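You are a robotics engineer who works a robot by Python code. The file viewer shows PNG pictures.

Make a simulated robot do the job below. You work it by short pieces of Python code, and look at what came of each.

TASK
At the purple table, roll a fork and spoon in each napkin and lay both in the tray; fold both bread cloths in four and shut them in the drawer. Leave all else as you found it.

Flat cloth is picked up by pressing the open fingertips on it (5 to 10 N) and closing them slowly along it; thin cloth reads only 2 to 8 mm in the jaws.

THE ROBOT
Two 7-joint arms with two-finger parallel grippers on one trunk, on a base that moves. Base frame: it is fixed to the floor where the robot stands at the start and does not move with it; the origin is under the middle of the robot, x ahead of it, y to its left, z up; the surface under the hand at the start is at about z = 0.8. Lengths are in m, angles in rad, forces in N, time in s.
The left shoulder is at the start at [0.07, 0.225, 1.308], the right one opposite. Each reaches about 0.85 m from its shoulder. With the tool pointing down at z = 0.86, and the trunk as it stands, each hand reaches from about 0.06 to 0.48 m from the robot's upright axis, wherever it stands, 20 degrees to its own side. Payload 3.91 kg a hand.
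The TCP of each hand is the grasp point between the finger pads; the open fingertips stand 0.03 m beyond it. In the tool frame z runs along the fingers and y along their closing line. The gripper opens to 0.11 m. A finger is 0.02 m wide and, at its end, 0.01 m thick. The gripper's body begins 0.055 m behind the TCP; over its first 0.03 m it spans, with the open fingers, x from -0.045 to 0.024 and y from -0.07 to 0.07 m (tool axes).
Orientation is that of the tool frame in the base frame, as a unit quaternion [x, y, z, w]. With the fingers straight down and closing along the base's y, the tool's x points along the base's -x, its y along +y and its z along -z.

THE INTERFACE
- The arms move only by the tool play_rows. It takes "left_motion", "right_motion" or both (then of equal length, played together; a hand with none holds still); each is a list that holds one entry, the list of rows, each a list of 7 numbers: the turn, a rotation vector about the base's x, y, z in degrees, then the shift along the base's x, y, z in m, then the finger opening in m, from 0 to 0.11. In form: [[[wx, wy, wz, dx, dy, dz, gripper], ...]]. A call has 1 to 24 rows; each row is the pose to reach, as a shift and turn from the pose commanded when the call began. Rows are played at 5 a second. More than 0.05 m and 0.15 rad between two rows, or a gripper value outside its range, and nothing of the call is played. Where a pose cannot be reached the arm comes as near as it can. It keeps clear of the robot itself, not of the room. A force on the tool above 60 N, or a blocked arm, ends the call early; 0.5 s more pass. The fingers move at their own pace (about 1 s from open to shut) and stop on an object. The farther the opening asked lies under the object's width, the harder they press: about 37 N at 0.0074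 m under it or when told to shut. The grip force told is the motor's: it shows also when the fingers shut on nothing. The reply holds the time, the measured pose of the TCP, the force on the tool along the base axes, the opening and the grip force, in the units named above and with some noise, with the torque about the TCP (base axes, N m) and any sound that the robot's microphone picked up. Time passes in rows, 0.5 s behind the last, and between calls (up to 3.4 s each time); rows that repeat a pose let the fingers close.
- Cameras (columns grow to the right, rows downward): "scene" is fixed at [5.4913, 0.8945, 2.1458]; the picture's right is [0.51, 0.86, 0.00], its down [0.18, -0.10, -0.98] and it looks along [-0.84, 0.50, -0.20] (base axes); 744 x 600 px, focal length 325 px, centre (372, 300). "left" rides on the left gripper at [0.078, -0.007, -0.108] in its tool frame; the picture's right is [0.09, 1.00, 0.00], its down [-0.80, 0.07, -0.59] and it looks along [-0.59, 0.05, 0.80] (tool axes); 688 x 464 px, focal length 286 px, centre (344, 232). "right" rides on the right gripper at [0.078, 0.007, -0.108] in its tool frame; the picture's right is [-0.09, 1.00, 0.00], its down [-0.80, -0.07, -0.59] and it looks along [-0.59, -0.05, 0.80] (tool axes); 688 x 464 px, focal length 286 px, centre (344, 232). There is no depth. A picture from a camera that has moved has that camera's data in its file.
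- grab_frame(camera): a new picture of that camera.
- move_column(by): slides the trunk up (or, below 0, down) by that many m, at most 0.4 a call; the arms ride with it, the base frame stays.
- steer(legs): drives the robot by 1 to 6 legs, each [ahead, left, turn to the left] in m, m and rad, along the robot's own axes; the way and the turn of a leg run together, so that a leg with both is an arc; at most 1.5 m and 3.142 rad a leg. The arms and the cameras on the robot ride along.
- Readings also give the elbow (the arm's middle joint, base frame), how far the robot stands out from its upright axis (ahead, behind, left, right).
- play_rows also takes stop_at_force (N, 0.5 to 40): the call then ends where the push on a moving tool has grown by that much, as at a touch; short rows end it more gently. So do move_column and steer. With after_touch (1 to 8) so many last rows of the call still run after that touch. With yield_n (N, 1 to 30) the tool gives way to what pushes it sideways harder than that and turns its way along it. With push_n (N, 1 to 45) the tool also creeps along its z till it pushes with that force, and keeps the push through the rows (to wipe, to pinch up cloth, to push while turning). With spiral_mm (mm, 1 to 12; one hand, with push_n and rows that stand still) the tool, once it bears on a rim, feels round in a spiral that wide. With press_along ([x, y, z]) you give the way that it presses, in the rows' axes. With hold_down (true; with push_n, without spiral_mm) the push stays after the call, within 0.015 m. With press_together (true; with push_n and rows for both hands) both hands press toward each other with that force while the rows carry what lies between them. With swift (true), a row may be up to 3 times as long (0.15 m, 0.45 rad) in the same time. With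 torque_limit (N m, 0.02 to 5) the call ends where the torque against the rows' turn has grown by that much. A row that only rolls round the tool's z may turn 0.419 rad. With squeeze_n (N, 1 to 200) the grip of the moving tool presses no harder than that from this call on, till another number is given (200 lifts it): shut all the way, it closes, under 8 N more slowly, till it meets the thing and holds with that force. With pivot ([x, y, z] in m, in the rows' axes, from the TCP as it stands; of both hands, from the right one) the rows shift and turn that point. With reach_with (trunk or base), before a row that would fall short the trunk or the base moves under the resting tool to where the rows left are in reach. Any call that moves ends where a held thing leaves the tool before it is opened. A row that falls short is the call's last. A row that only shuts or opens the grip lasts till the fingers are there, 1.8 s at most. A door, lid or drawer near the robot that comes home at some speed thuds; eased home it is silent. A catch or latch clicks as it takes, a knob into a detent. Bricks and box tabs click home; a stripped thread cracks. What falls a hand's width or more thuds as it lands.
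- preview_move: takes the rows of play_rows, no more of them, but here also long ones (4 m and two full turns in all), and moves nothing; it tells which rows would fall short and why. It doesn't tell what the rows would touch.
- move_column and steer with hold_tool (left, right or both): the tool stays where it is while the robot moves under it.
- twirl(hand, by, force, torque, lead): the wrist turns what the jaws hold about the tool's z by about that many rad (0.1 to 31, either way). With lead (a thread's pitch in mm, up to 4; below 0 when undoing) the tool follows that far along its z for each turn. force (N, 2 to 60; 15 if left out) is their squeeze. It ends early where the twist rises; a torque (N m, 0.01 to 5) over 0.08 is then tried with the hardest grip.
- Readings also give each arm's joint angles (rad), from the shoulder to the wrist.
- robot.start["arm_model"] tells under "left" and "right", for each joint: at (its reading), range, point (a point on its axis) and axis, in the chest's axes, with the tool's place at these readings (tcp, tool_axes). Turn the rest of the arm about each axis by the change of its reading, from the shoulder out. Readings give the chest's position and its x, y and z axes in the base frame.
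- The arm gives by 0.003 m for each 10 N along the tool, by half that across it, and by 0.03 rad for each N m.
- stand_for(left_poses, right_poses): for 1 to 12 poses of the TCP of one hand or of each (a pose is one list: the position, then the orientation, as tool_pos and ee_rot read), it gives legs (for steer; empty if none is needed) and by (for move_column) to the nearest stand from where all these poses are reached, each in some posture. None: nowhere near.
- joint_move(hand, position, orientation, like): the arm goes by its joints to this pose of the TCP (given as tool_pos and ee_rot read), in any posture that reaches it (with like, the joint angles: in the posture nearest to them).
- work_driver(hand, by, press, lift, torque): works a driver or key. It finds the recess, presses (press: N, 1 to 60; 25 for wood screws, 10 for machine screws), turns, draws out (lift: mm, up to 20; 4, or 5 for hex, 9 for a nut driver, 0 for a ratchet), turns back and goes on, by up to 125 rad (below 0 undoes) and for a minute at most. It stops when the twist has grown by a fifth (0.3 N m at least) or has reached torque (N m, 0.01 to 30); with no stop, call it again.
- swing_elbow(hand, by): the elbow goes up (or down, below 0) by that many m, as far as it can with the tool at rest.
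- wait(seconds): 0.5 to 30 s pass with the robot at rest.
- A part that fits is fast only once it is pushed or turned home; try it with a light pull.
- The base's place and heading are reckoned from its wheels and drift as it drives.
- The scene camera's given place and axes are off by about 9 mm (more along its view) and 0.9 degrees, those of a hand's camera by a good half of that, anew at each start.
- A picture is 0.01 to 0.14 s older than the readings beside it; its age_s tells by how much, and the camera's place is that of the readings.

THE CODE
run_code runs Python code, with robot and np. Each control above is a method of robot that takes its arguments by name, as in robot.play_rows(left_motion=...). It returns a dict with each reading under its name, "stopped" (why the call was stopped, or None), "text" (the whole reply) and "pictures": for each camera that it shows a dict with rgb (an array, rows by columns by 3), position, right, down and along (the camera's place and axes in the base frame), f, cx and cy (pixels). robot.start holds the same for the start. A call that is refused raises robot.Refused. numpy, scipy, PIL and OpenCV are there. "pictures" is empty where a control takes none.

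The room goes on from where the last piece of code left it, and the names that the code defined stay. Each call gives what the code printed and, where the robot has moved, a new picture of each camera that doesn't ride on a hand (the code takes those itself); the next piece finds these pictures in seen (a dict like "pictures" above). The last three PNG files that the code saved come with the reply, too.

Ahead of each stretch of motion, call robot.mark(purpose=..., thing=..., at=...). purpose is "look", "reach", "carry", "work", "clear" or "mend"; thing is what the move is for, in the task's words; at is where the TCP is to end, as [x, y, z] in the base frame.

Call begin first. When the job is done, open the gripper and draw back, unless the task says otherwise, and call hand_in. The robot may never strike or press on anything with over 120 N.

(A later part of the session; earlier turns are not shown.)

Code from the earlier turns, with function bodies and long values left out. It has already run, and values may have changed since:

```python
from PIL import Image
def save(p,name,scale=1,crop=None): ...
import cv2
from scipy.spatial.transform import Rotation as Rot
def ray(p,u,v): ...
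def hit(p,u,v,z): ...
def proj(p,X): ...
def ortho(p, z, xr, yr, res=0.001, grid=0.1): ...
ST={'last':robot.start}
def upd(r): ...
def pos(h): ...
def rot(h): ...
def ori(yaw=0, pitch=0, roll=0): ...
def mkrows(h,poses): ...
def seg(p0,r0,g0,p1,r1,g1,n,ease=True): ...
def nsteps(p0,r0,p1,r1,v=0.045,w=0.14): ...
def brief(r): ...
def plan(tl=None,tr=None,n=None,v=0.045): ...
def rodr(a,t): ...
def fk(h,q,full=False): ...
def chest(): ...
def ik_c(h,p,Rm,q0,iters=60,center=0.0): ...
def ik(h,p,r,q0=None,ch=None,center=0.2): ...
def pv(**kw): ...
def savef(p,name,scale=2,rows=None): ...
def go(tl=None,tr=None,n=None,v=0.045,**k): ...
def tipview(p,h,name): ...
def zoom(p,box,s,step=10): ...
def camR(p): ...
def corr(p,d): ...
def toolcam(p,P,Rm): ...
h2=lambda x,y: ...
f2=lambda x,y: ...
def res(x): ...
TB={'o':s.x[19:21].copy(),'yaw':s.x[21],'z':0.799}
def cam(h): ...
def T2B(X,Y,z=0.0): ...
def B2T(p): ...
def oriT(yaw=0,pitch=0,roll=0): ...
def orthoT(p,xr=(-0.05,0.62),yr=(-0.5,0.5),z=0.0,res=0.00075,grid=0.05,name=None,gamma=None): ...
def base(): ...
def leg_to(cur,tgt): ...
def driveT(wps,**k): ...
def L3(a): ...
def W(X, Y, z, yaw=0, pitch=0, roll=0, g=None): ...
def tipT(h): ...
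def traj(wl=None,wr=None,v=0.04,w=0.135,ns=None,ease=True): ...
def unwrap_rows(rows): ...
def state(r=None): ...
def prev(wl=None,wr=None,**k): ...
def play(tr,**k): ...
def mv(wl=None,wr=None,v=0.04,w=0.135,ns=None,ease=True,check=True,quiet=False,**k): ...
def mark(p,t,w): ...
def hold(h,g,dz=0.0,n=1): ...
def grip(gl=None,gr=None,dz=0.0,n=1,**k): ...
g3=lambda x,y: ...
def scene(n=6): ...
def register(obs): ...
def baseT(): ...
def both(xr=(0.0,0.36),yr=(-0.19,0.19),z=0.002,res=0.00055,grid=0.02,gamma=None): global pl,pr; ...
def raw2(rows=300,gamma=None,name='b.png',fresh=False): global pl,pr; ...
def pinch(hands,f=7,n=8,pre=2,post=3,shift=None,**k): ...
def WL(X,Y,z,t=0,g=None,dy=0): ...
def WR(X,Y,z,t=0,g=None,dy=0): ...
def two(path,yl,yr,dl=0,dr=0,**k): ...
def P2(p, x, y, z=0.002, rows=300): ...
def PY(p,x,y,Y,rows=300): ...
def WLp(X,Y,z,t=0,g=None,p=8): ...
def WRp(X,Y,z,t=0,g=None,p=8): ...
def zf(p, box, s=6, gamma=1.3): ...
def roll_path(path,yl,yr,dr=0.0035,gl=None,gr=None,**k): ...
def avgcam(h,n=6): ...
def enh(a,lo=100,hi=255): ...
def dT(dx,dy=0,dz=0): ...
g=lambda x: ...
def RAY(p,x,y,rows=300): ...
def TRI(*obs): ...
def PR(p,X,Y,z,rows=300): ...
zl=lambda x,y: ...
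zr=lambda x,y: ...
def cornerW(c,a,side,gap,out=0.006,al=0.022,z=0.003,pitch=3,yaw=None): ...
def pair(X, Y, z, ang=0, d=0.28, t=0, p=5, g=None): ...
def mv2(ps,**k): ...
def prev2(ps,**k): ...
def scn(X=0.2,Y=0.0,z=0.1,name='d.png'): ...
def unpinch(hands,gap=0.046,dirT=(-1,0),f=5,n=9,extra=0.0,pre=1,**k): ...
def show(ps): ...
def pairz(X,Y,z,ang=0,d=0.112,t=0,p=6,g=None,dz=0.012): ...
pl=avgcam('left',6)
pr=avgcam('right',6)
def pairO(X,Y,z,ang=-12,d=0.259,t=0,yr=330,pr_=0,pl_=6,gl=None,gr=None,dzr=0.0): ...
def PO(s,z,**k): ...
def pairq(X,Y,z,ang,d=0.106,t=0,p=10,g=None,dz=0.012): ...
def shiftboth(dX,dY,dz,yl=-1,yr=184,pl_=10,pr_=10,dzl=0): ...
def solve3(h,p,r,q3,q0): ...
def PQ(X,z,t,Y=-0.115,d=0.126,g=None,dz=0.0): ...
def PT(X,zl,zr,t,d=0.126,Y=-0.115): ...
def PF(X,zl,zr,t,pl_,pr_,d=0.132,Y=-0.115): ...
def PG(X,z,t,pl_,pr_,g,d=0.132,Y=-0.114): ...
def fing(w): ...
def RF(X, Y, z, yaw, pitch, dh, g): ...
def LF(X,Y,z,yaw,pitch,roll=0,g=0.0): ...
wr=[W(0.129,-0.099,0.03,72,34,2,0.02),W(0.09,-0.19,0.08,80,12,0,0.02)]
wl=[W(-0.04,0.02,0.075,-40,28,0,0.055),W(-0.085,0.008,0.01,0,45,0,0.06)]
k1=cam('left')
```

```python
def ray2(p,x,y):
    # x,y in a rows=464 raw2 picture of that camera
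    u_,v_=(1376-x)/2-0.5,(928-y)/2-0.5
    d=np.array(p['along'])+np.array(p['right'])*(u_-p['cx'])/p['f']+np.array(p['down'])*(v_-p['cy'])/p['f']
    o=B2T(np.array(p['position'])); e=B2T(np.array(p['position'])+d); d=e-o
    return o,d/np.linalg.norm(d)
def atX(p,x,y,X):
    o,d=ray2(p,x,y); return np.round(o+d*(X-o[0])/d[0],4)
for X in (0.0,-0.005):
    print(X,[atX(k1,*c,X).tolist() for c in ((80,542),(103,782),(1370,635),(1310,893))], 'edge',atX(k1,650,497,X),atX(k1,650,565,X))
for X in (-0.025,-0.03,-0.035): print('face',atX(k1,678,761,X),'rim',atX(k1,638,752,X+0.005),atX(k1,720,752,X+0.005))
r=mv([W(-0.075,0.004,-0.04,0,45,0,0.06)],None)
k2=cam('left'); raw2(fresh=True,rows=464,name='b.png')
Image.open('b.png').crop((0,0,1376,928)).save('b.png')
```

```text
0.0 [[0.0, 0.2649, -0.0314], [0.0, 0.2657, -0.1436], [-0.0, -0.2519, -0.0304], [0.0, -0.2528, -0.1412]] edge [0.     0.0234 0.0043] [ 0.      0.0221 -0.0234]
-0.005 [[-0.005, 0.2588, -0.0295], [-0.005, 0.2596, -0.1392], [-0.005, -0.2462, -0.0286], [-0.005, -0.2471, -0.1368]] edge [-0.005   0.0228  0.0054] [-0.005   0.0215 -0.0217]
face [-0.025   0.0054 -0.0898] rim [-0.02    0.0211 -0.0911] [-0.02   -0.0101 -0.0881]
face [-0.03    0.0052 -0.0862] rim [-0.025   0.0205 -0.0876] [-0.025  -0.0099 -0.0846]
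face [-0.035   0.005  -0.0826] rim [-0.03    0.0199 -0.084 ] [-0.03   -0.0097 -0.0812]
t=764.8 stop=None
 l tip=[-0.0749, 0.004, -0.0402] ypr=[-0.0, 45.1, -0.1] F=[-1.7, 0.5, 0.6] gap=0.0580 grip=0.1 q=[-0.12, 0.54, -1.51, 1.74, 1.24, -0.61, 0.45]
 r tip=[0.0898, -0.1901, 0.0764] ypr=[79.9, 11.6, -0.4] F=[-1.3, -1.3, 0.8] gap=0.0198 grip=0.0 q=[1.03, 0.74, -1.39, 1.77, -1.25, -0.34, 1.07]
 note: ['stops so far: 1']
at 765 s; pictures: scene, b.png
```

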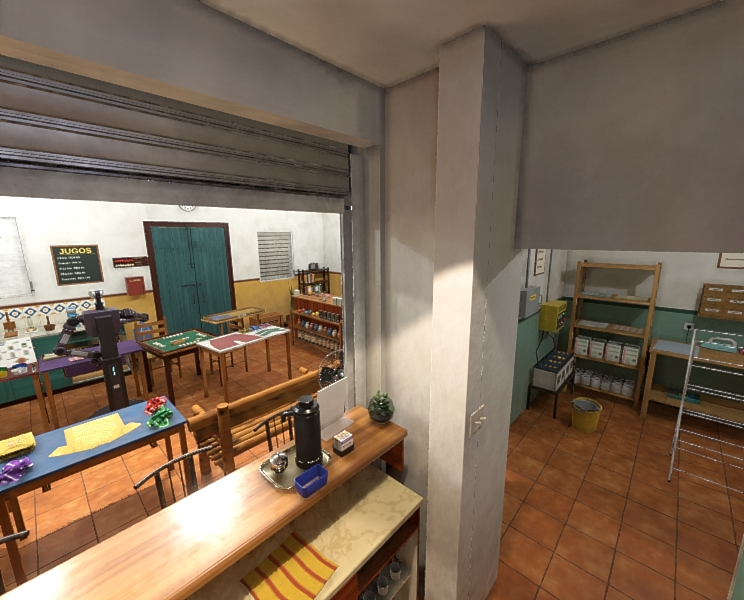

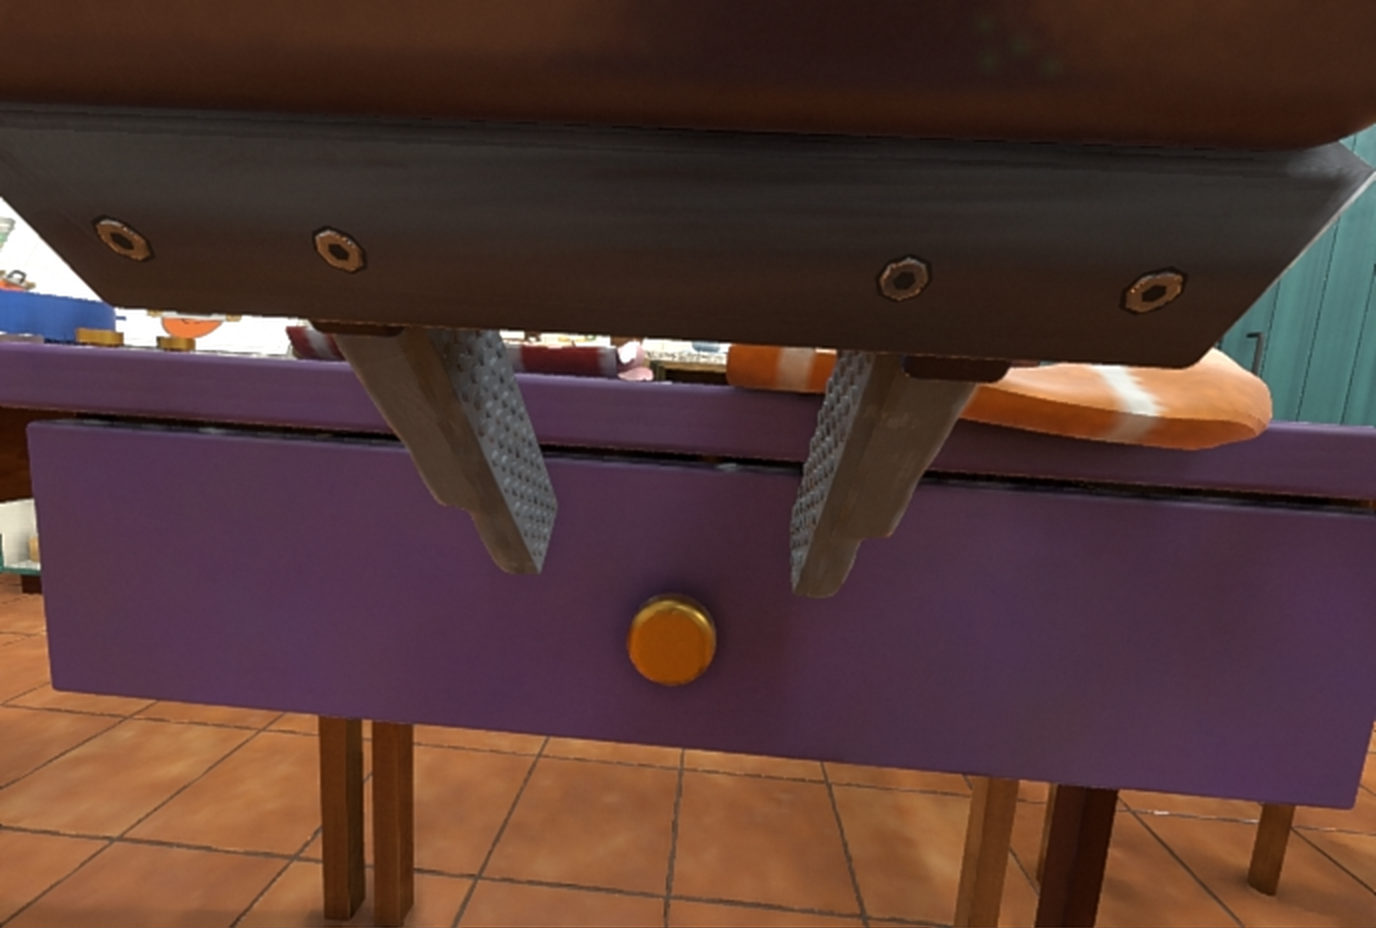

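```python
def tri2(*obs):
    A=np.zeros((3,3)); b=np.zeros(3); rs=[ray2(*o) for o in obs]
    for o,d in rs: M=np.eye(3)-np.outer(d,d); A+=M; b+=M@o
    x=np.linalg.solve(A,b)
    return np.round(x,4), np.round([np.linalg.norm(np.cross(x-o,d)) for o,d in rs],4)
print('TL',tri2((k1,80,542),(k2,28,423)))
print('BL',tri2((k1,103,782),(k2,52,690)))
print('BR',tri2((k1,1310,893),(k2,1353,807)))
print('head',tri2((k1,679,753),(k2,672,640)))
print('face',tri2((k1,677,762),(k2,670,648)))
def crop(p,x,y,h=70):
    a=Image.fromarray(p['rgb'][::-1,::-1].copy()).crop((x//2-h//2,y//2-h//2,x//2+h//2,y//2+h//2)).resize((h*8,h*8),Image.BICUBIC); return np.array(a)
Image.fromarray(np.hstack([crop(k1,678,750),crop(k2,672,640)])).save('a.png')
```

```text
TL (array([-0.003 ,  0.2613, -0.0303]), array([0.0001, 0.0001]))
BL (array([-0.0022,  0.2633, -0.1418]), array([0.0001, 0.0001]))
BR (array([ 0.0021, -0.2552, -0.143 ]), array([0., 0.]))
head (array([-0.0248,  0.0052, -0.0866]), array([0.0001, 0.0001]))
face (array([-0.028 ,  0.0055, -0.088 ]), array([0.0001, 0.0001]))
at 765 s; pictures: a.png
```

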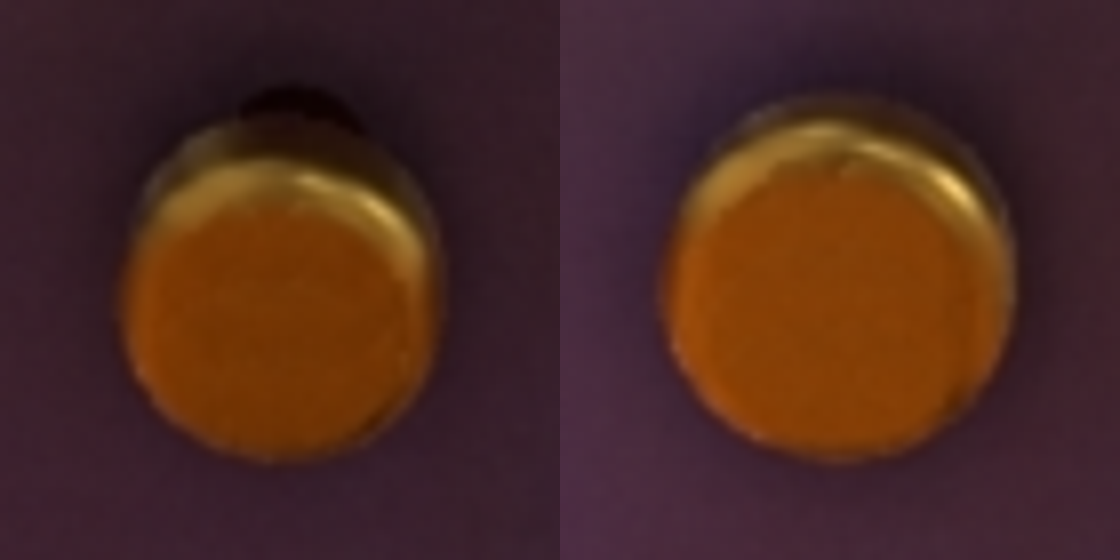

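```python
wl=[W(-0.035,0.005,-0.080,0,45,0,0.052),W(-0.0165,0.005,-0.0945,0,45,0,0.05)]
mark('reach','drawer knob',wl[-1])
r=mv(wl,None,ns=[None,3],quiet=True)
w=wl[-1]
r=play({'left':[(w[0],w[1],0.0)]*3},squeeze_n=200); state(r)
k3=cam('left'); raw2(fresh=True,rows=464,name='b.png')
Image.open('b.png').crop((0,0,1376,928)).save('b.png')
```

```text
t=767.5 stop=None
 l tip=[-0.0166, 0.0052, -0.0949] ypr=[-0.0, 44.8, 0.4] F=[-1.0, 2.7, 1.4] gap=0.0295 grip=37.0 q=[-0.04, 0.47, -1.4, 1.51, 0.98, -0.62, 0.66]
 r tip=[0.0895, -0.1902, 0.0763] ypr=[79.9, 11.6, -0.2] F=[-2.6, -2.1, -0.4] gap=0.0198 grip=0.0 q=[1.03, 0.74, -1.39, 1.77, -1.25, -0.34, 1.07]
 note: ['stops so far: 1']
at 768 s; pictures: scene, b.png
```

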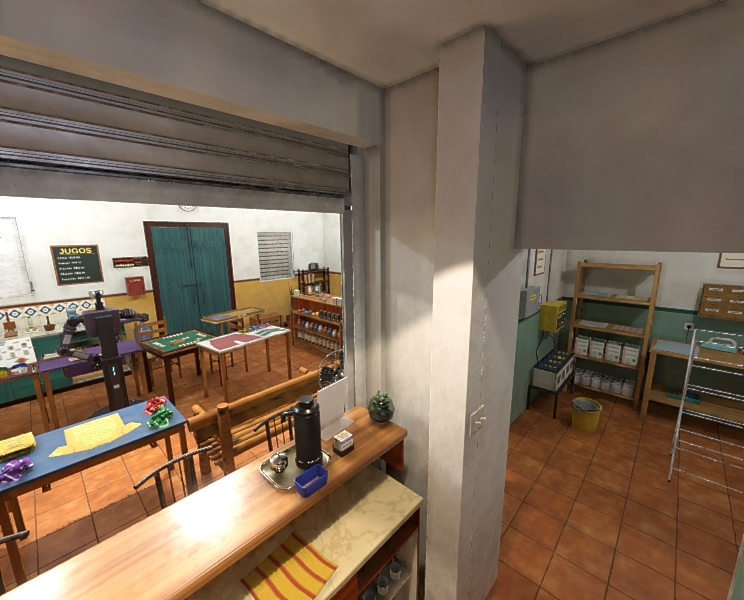

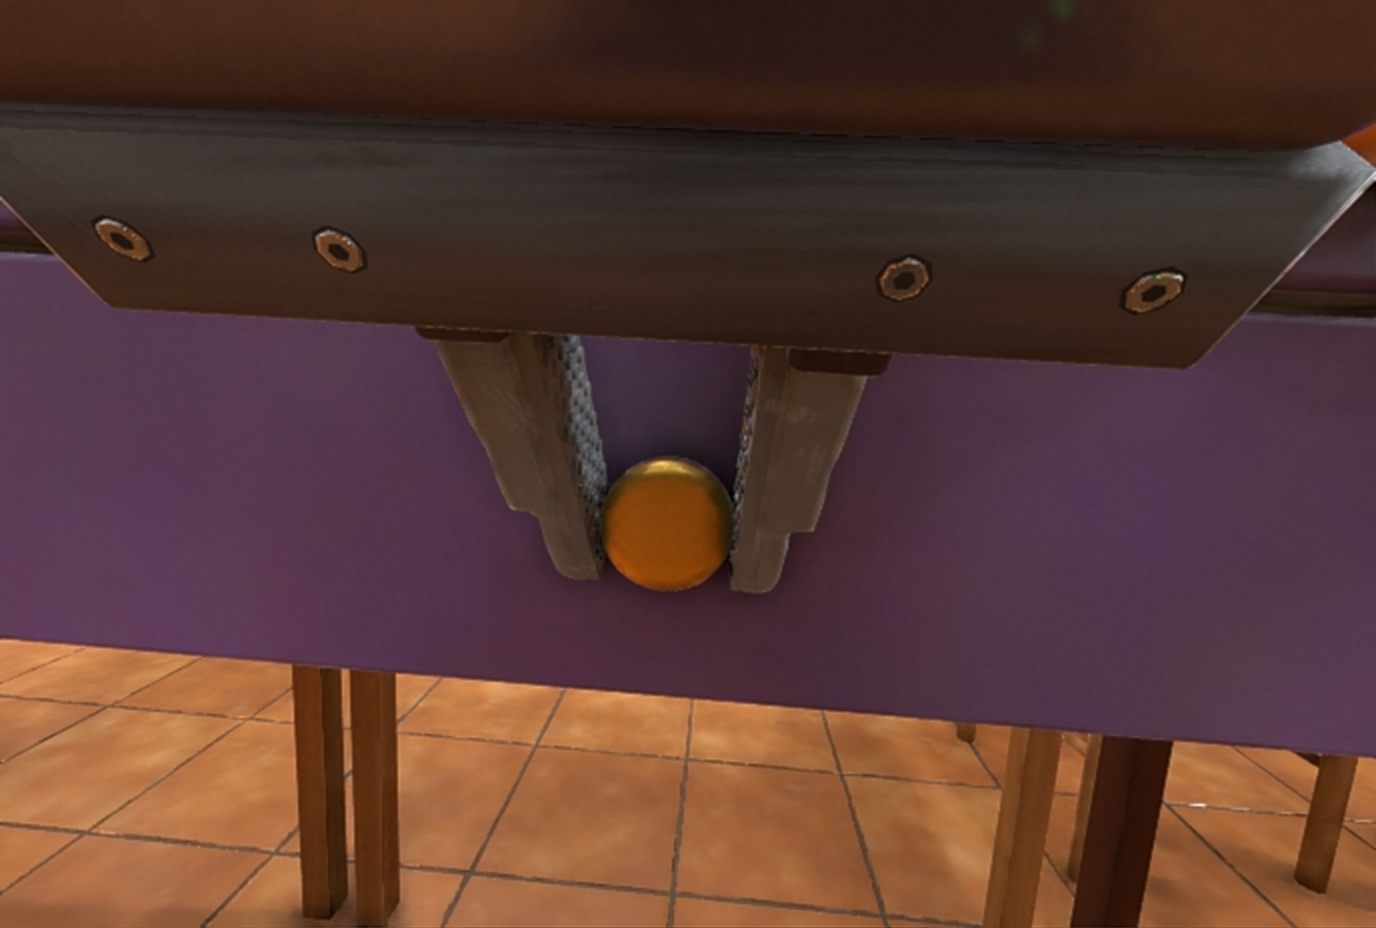

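```python
print(prev([W(-0.14,0.005,-0.0945,0,45,0,0.0)],None))
w=W(-0.0765,0.005,-0.0945,0,45,0,0.0)
mark('work','drawer',W(-0.30,0.005,-0.0945,0,45,0,0.0))
r=mv([w],None,ns=[10],stop_at_force=35,yield_n=8)
```

```text
(5, 'every row is in reach')
t=770.6 stop=None
 l tip=[-0.0673, 0.005, -0.0947] ypr=[0.2, 45.4, -0.2] F=[-19.1, 0.4, 0.1] gap=0.0295 grip=37.2 q=[-0.13, 0.47, -1.45, 1.52, 1.1, -0.54, 0.62]
 r tip=[0.0902, -0.1904, 0.0759] ypr=[79.9, 11.6, -0.2] F=[-1.4, -1.0, -1.5] gap=0.0198 grip=0.1 q=[1.03, 0.75, -1.39, 1.78, -1.25, -0.34, 1.07]
 note: ['stops so far: 1']
at 771 s; pictures: scene
```

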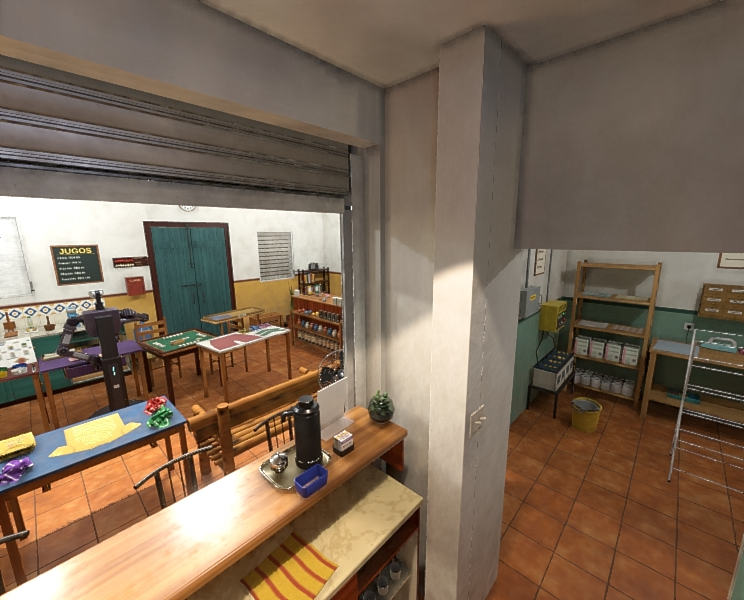

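```python
def FT(h): return np.round(Rot.from_euler('z',-TB['yaw']).apply(ST['last'][h+'_force']),1)
print(FT('left'))
raw2(fresh=True,rows=464,name='b.png')
```

```text
[18.2 -5.8  0.1]
at 771 s; pictures: b.png
```

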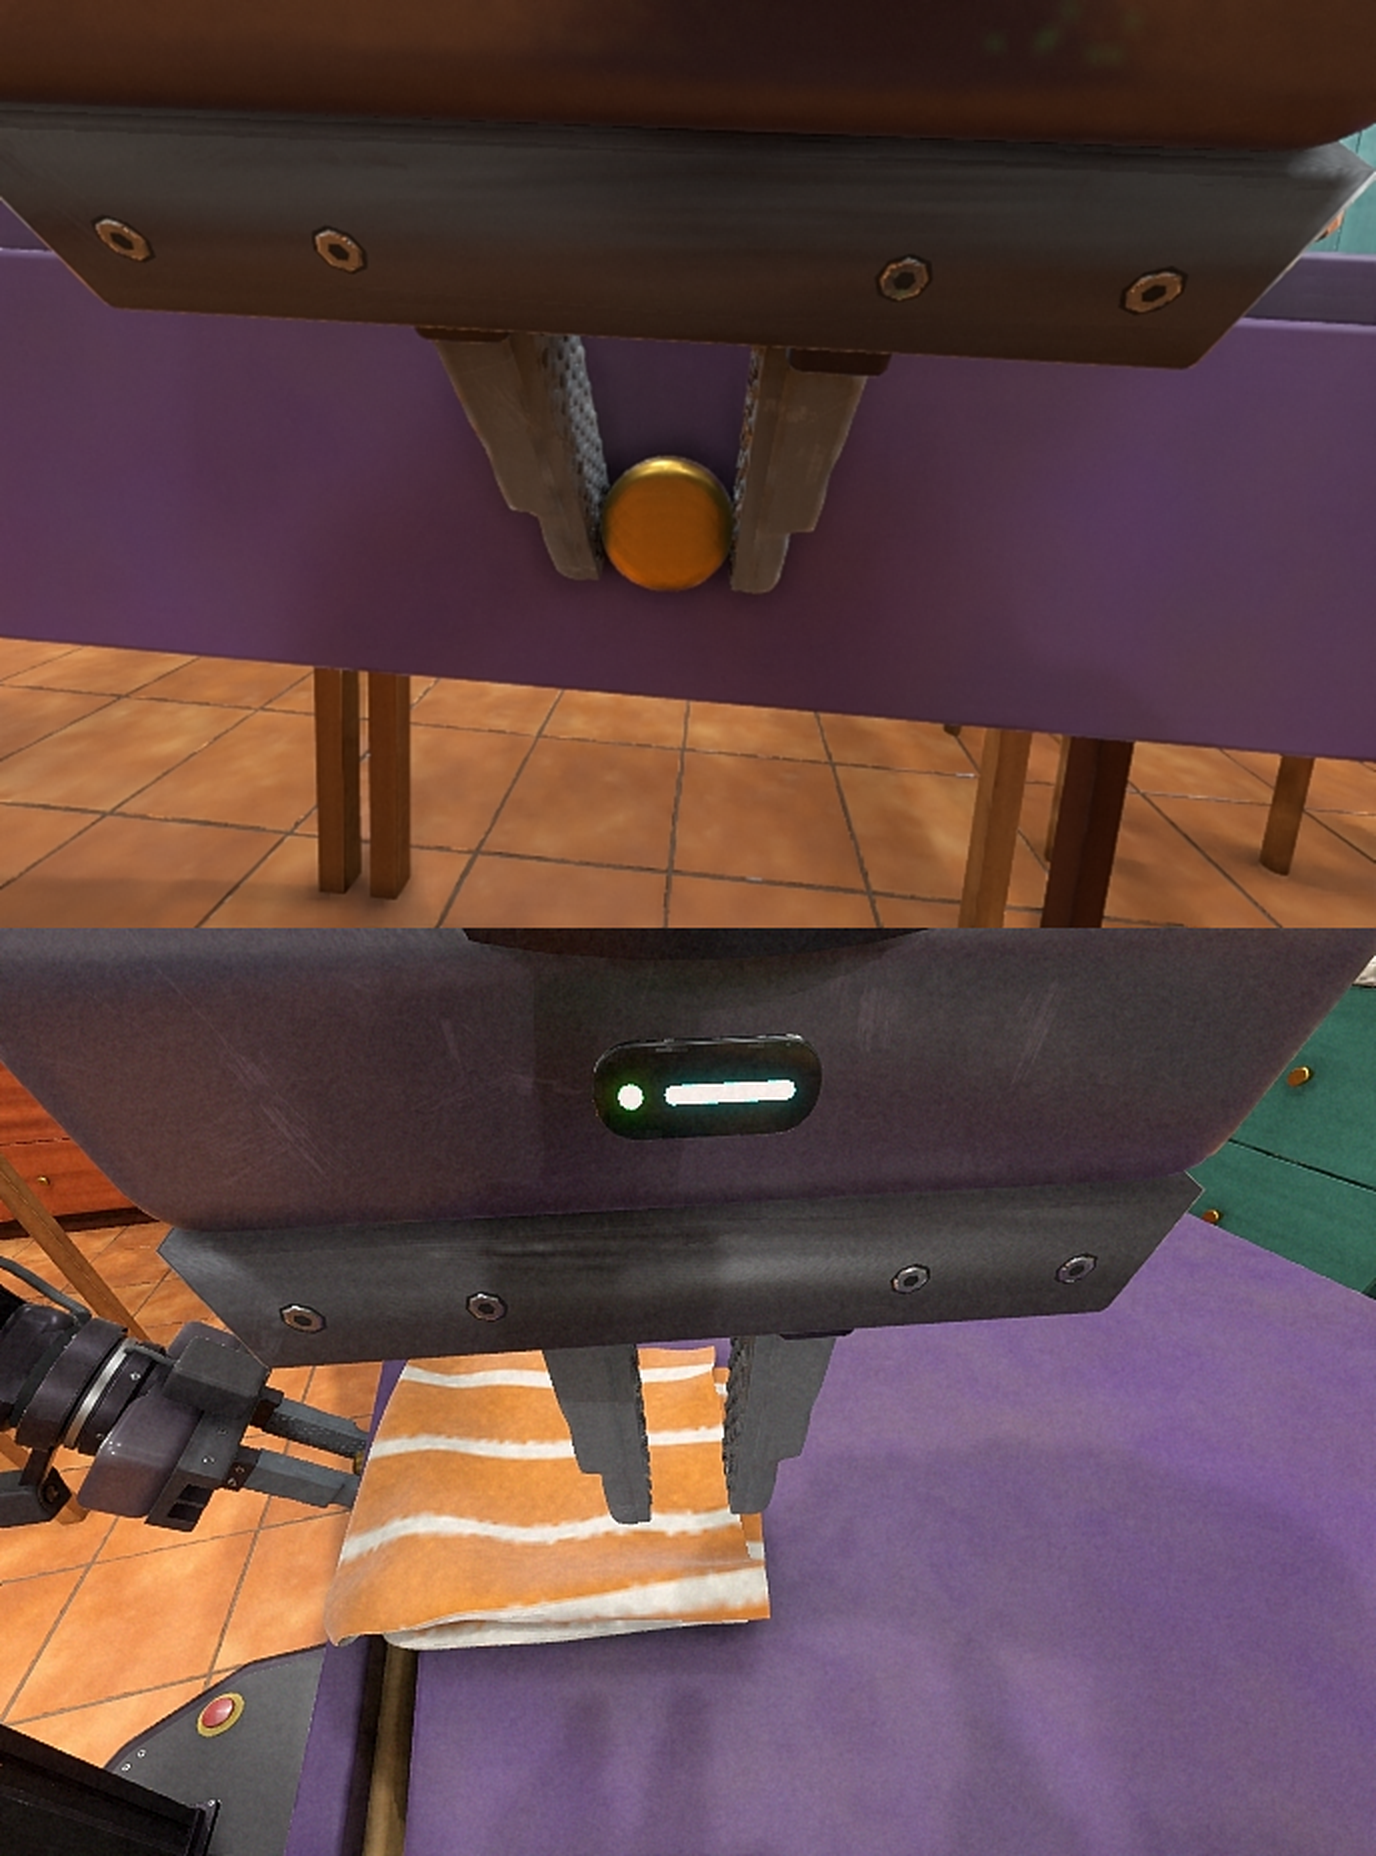

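```python
mark('work','drawer',W(-0.26,0.004,-0.0945,0,45,0,0.0))
b=baseT()
r=driveT([(b[0]-0.19,b[1]-0.0012,np.degrees(b[2]))],stop_at_force=16)
state(r); print(FT('left'))
raw2(fresh=True,rows=464,name='b.png')
```

```text
legs [[-0.19, -0.002, 0.0]]
t=776.1 stop=stopped in leg 1: the force on the tool changed by as much as was asked; the commanded pose now lies on the row's line, as far along as the tool got
 l p=[1.1258, 0.0128, 0.7258] F=[-0.5, 1.6, 0.9] gap=0.0295 grip=37.0 elbow=[1.414, -0.171, 1.043]
 r p=[0.9061, 0.1592, 0.9053] F=[-1.4, -1.6, 0.3] gap=0.0198 grip=0.0 elbow=[0.974, 0.488, 1.2]
baseT [-0.529 -0.084] -0.2
t=776.1 stop=stopped in leg 1: the force on the tool changed by as much as was asked; the commanded pose now lies on the row's line, as far along as the tool got
 l tip=[-0.2466, 0.0037, -0.0945] ypr=[0.4, 46.0, -0.4] F=[-0.5, 1.6, 0.9] gap=0.0295 grip=37.0 q=[-0.12, 0.47, -1.44, 1.52, 1.08, -0.54, 0.63]
 r tip=[-0.0979, -0.1931, 0.0764] ypr=[79.9, 11.6, -0.4] F=[-1.4, -1.6, 0.3] gap=0.0198 grip=0.0 q=[1.03, 0.74, -1.39, 1.77, -1.25, -0.34, 1.07]
 note: ['stops so far: 1', "stopped in leg 1: the force on the tool changed by as much as was asked; the commanded pose now lies on the row's line, as far along as the tool got"]
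[ 0.  -1.7  0.9]
at 776 s; pictures: scene, b.png
```

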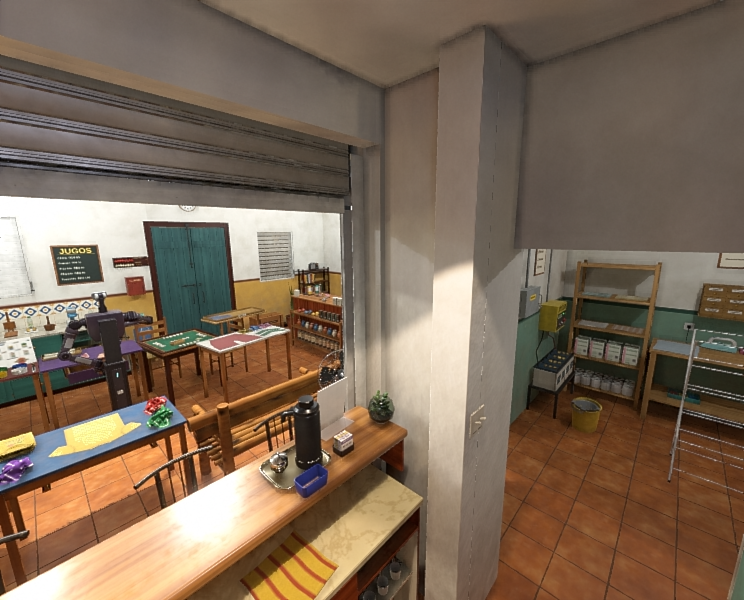

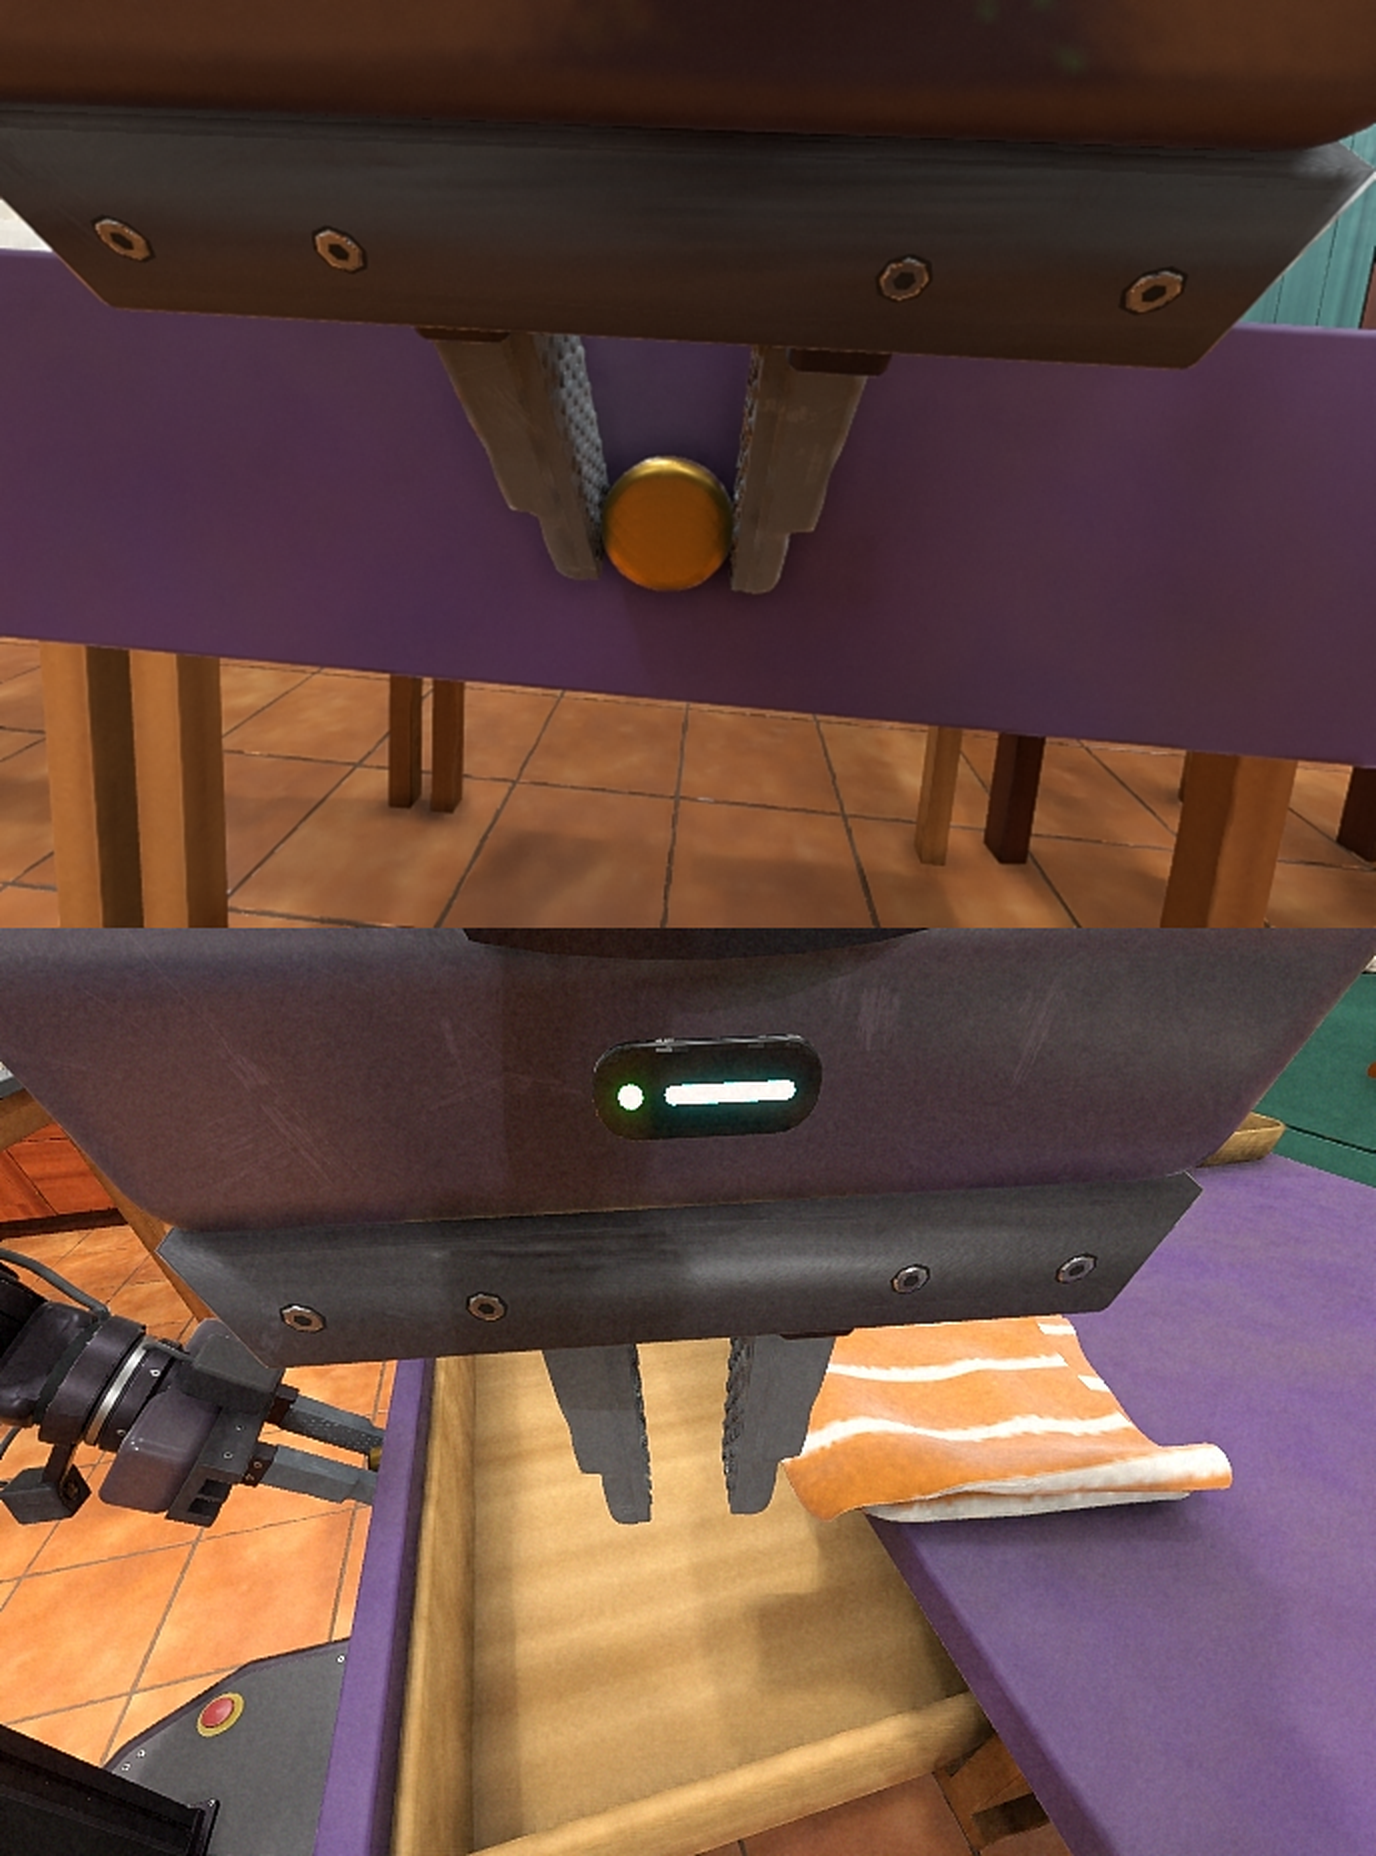

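```python
w=W(-0.325,0.003,-0.0945,0,45,0,0.0)
print(prev([w],None))
mark('work','drawer',w)
r=mv([w],None,ns=[16],stop_at_force=28,yield_n=8); print(FT('left'))
```

```text
(2, 'every row is in reach')
t=777.6 stop=stopped in row 6 (left hand): the force on the tool changed by as much as was asked; the commanded pose now lies on the row's line, as far along as the tool got
 l tip=[-0.247, 0.0036, -0.0943] ypr=[0.8, 47.4, -0.6] F=[-6.9, 2.4, -0.1] gap=0.0295 grip=36.6 q=[-0.13, 0.46, -1.43, 1.5, 1.09, -0.5, 0.63]
 r tip=[-0.1003, -0.1931, 0.0771] ypr=[79.9, 11.6, -0.4] F=[-0.8, 0.0, 0.4] gap=0.0198 grip=0.0 q=[1.03, 0.75, -1.39, 1.78, -1.25, -0.34, 1.07]
 note: ['stops so far: 1', "stopped in row 6 (left hand): the force on the tool changed by as much as was asked; the commanded pose now lies on the row's line, as far along as the tool got"]
[ 5.9 -4.3 -0.1]
at 778 s; pictures: scene
```

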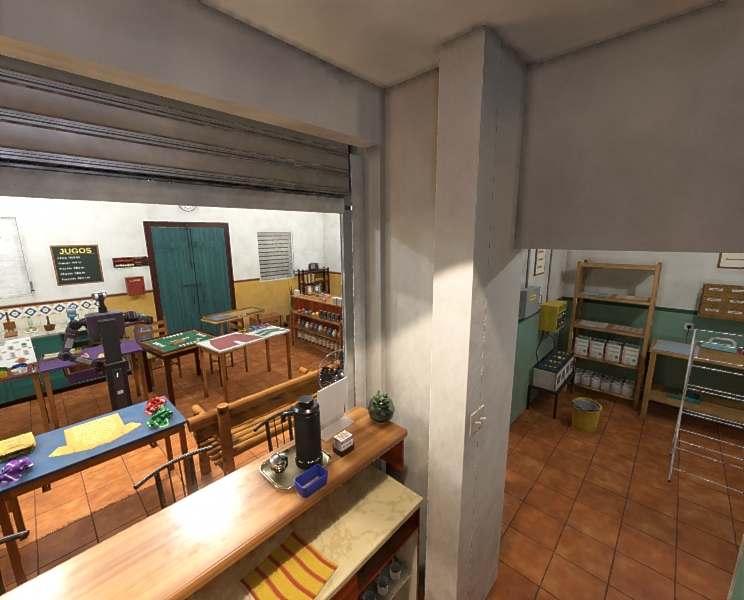

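```python
wl=[W(-0.249,0.0036,-0.0935,0.5,47,0,0.05),W(-0.285,0.004,-0.055,0,45,0,0.05),W(-0.27,0.004,0.03,-15,40,0,0.05),W(-0.17,-0.01,0.07,-60,20,20,0.045),WLp(-0.06,-0.035,0.06,35,0.04,10)]
wr=[(pos('right'),rot('right'),0.02)]*3+[WRp(-0.09,-0.185,0.07,15,0.03,10),WRp(-0.07,-0.16,0.06,35,0.04,10)]
print(prev(wl,wr,ns=[3,None,None,None,None]))
```

```text
(18, 'every row is in reach')
at 778 s; pictures: scene
```

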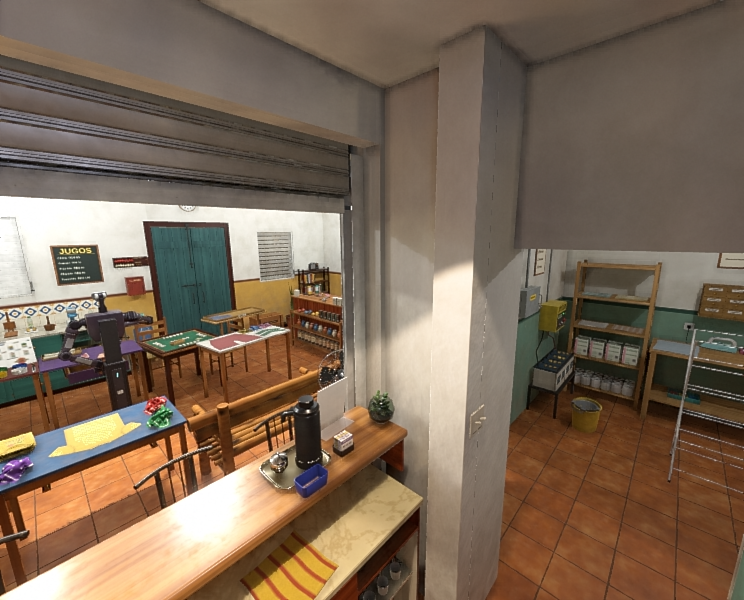

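```python
d0=cam('right')
mark('reach','orange bread cloth',wl[-1])
r=mv(wl,wr,ns=[3,None,None,None,None])
raw2(fresh=True,rows=464,name='b.png'); d1l,d1r=pl,pr
```

```text
t=782.1 stop=None
 l tip=[-0.06, -0.0345, 0.06] ypr=[-95.9, 7.8, 35.2] F=[-1.4, 0.1, 0.2] gap=0.0409 grip=0.0 q=[0.31, 0.63, -1.02, 1.92, -0.24, -1.06, -0.22]
 r tip=[-0.0665, -0.1598, 0.0597] ypr=[95.6, 8.3, -35.1] F=[-2.4, 0.9, -0.5] gap=0.0388 grip=0.0 q=[0.93, 0.81, -1.67, 1.96, -0.39, -0.92, 0.43]
 note: ['stops so far: 1']
at 782 s; pictures: scene, b.png
```

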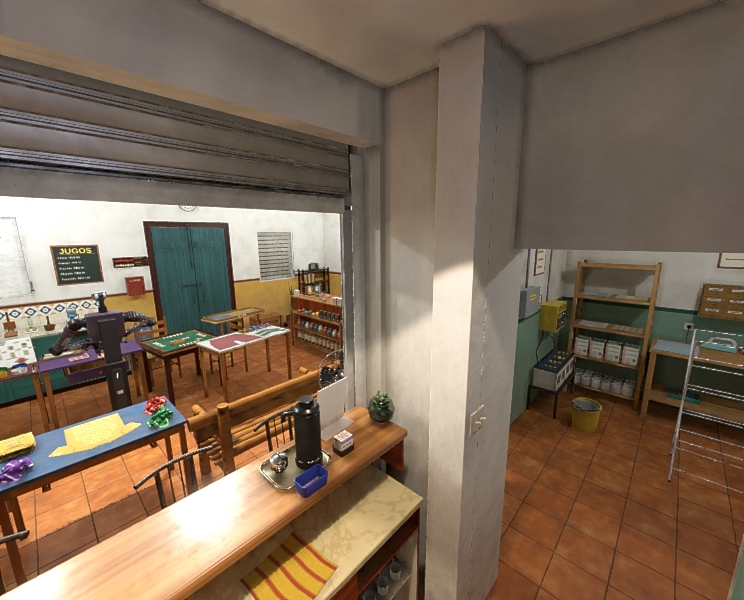

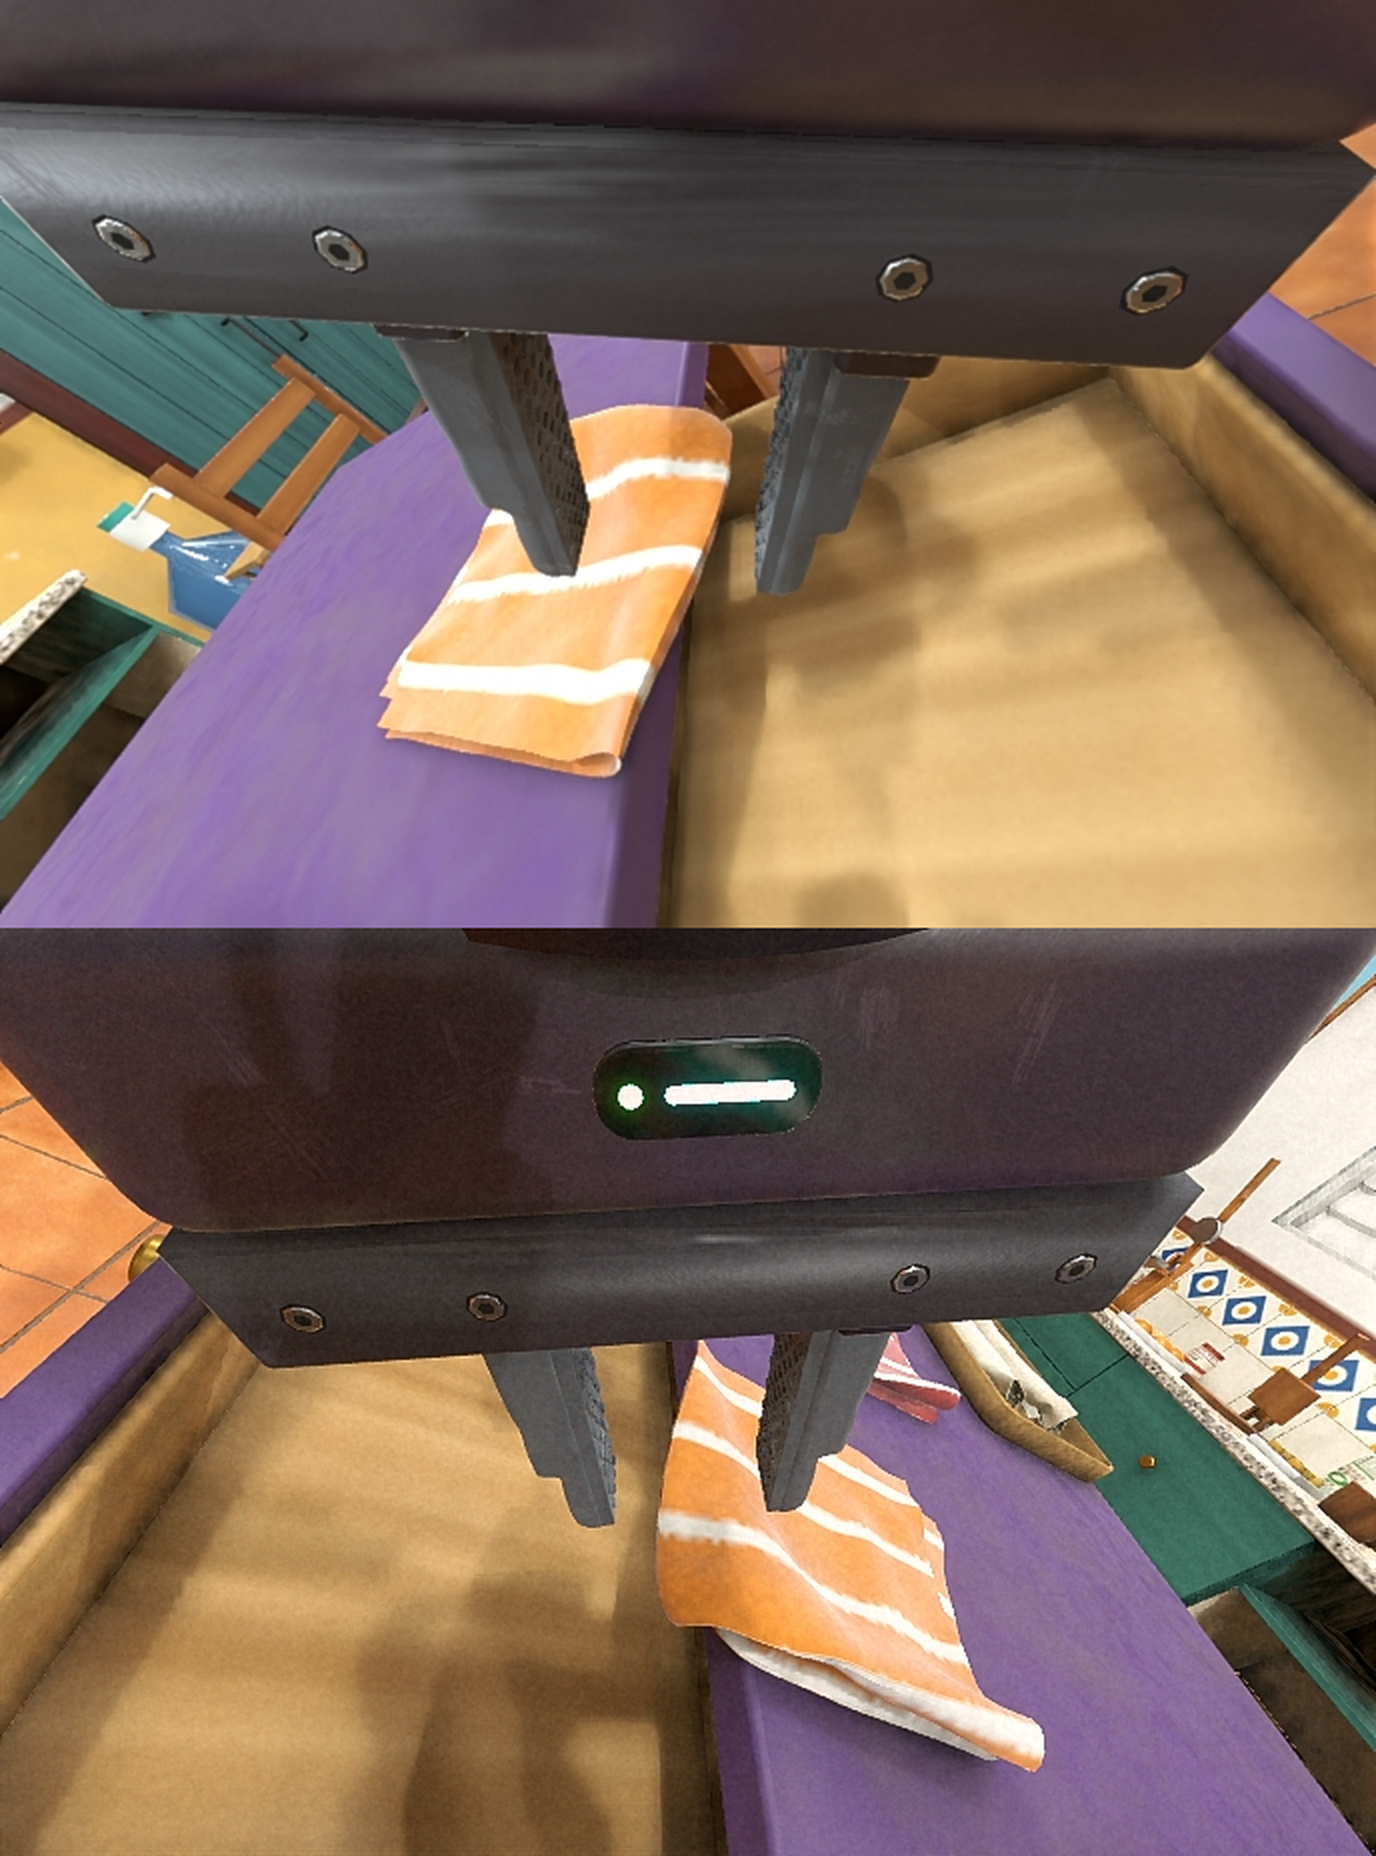

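```python
def xz(p,x,y,zs):
    o,d=ray2(p,x,y); return [np.round(o+d*(z-o[2])/d[2],4).tolist() for z in zs]
zs=(-0.115,-0.125,-0.135)
print('front/floor d0',xz(d0,472,672,zs)); print('front/floor d1r',xz(d1r,100,1602-928,zs)); print('front/floor d1l',xz(d1l,1250,545,zs))
print('corner d1l',xz(d1l,1115,380,zs)); print('side/floor d1l',xz(d1l,880,462,zs))
print('back/floor d1l',xz(d1l,676,850,zs)); print('back/floor d1r',xz(d1r,705,1800-928,zs))
zs=(-0.03,)
print('panel top d1l',xz(d1l,1270,293,zs),xz(d1l,1235,330,zs),'d1r',xz(d1r,0,1398-928,zs),xz(d1r,0,1490-928,zs))
zs=(-0.04,-0.05,-0.06)
print('wall top d1l',xz(d1l,1215,365,zs),xz(d1l,1195,375,zs)); print('wall top d0',xz(d0,402,672,zs),xz(d0,420,672,zs)); print('side top d0',xz(d0,700,1775-928,zs),xz(d0,700,1820-928,zs))
def up(p,name,g=0.6):
    a=(255*(p['rgb'][::-1,::-1][150:]/255.)**g).astype(np.uint8); return cv2.resize(a,None,fx=2,fy=2,interpolation=cv2.INTER_CUBIC)
Image.fromarray(np.vstack([up(d0,''),up(d1l,''),up(d1r,'')])).save('a.png')
print('table edge', xz(d1l,612,880,(0.0,)), xz(d1r,765,1780-928,(0.0,)))
print('crest +Y',xz(d1l,620,765,(0.004,)),'crest C',xz(d1r,665,1618-928,(-0.005,-0.015)), tri2((d1l,700,408),(d1r,672,1624-928)))
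```

```text
front/floor d0 [[-0.209, -0.093, -0.115], [-0.2116, -0.0867, -0.125], [-0.2143, -0.0804, -0.135]]
front/floor d1r [[-0.2045, -0.1419, -0.115], [-0.2066, -0.1377, -0.125], [-0.2088, -0.1335, -0.135]]
front/floor d1l [[-0.204, -0.104, -0.115], [-0.2068, -0.11, -0.125], [-0.2096, -0.116, -0.135]]
corner d1l [[-0.2033, -0.2153, -0.115], [-0.206, -0.2255, -0.125], [-0.2088, -0.2358, -0.135]]
side/floor d1l [[-0.0758, -0.2197, -0.115], [-0.0737, -0.2301, -0.125], [-0.0716, -0.2406, -0.135]]
back/floor d1l [[0.059, -0.0192, -0.115], [0.0662, -0.022, -0.125], [0.0735, -0.0247, -0.135]]
back/floor d1r [[0.0564, -0.1922, -0.115], [0.0637, -0.1898, -0.125], [0.071, -0.1874, -0.135]]
panel top d1l [[-0.2304, -0.1412, -0.03]] [[-0.2155, -0.1304, -0.03]] d1r [[-0.2335, -0.1275, -0.03]] [[-0.2183, -0.1538, -0.03]]
wall top d1l [[-0.2084, -0.1281, -0.04], [-0.2126, -0.1378, -0.05], [-0.2168, -0.1475, -0.06]] [[-0.2021, -0.1268, -0.04], [-0.206, -0.1365, -0.05], [-0.2098, -0.1461, -0.06]]
wall top d0 [[-0.22, -0.1315, -0.04], [-0.2239, -0.1249, -0.05], [-0.2278, -0.1183, -0.06]] [[-0.2121, -0.1337, -0.04], [-0.2156, -0.1272, -0.05], [-0.2192, -0.1206, -0.06]]
side top d0 [[-0.1083, -0.2325, -0.04], [-0.1076, -0.2301, -0.05], [-0.1069, -0.2276, -0.06]] [[-0.112, -0.2453, -0.04], [-0.1114, -0.2434, -0.05], [-0.1109, -0.2415, -0.06]]
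table edge [[-0.0039, 0.0182, 0.0]] [[-0.0032, -0.2132, 0.0]]
crest +Y [[-0.0039, -0.0103, 0.004]] crest C [[-0.034, -0.1642, -0.005], [-0.0273, -0.1586, -0.015]] (array([-0.0306, -0.1696,  0.006 ]), array([0.0066, 0.0066]))
at 782 s; pictures: a.png
```

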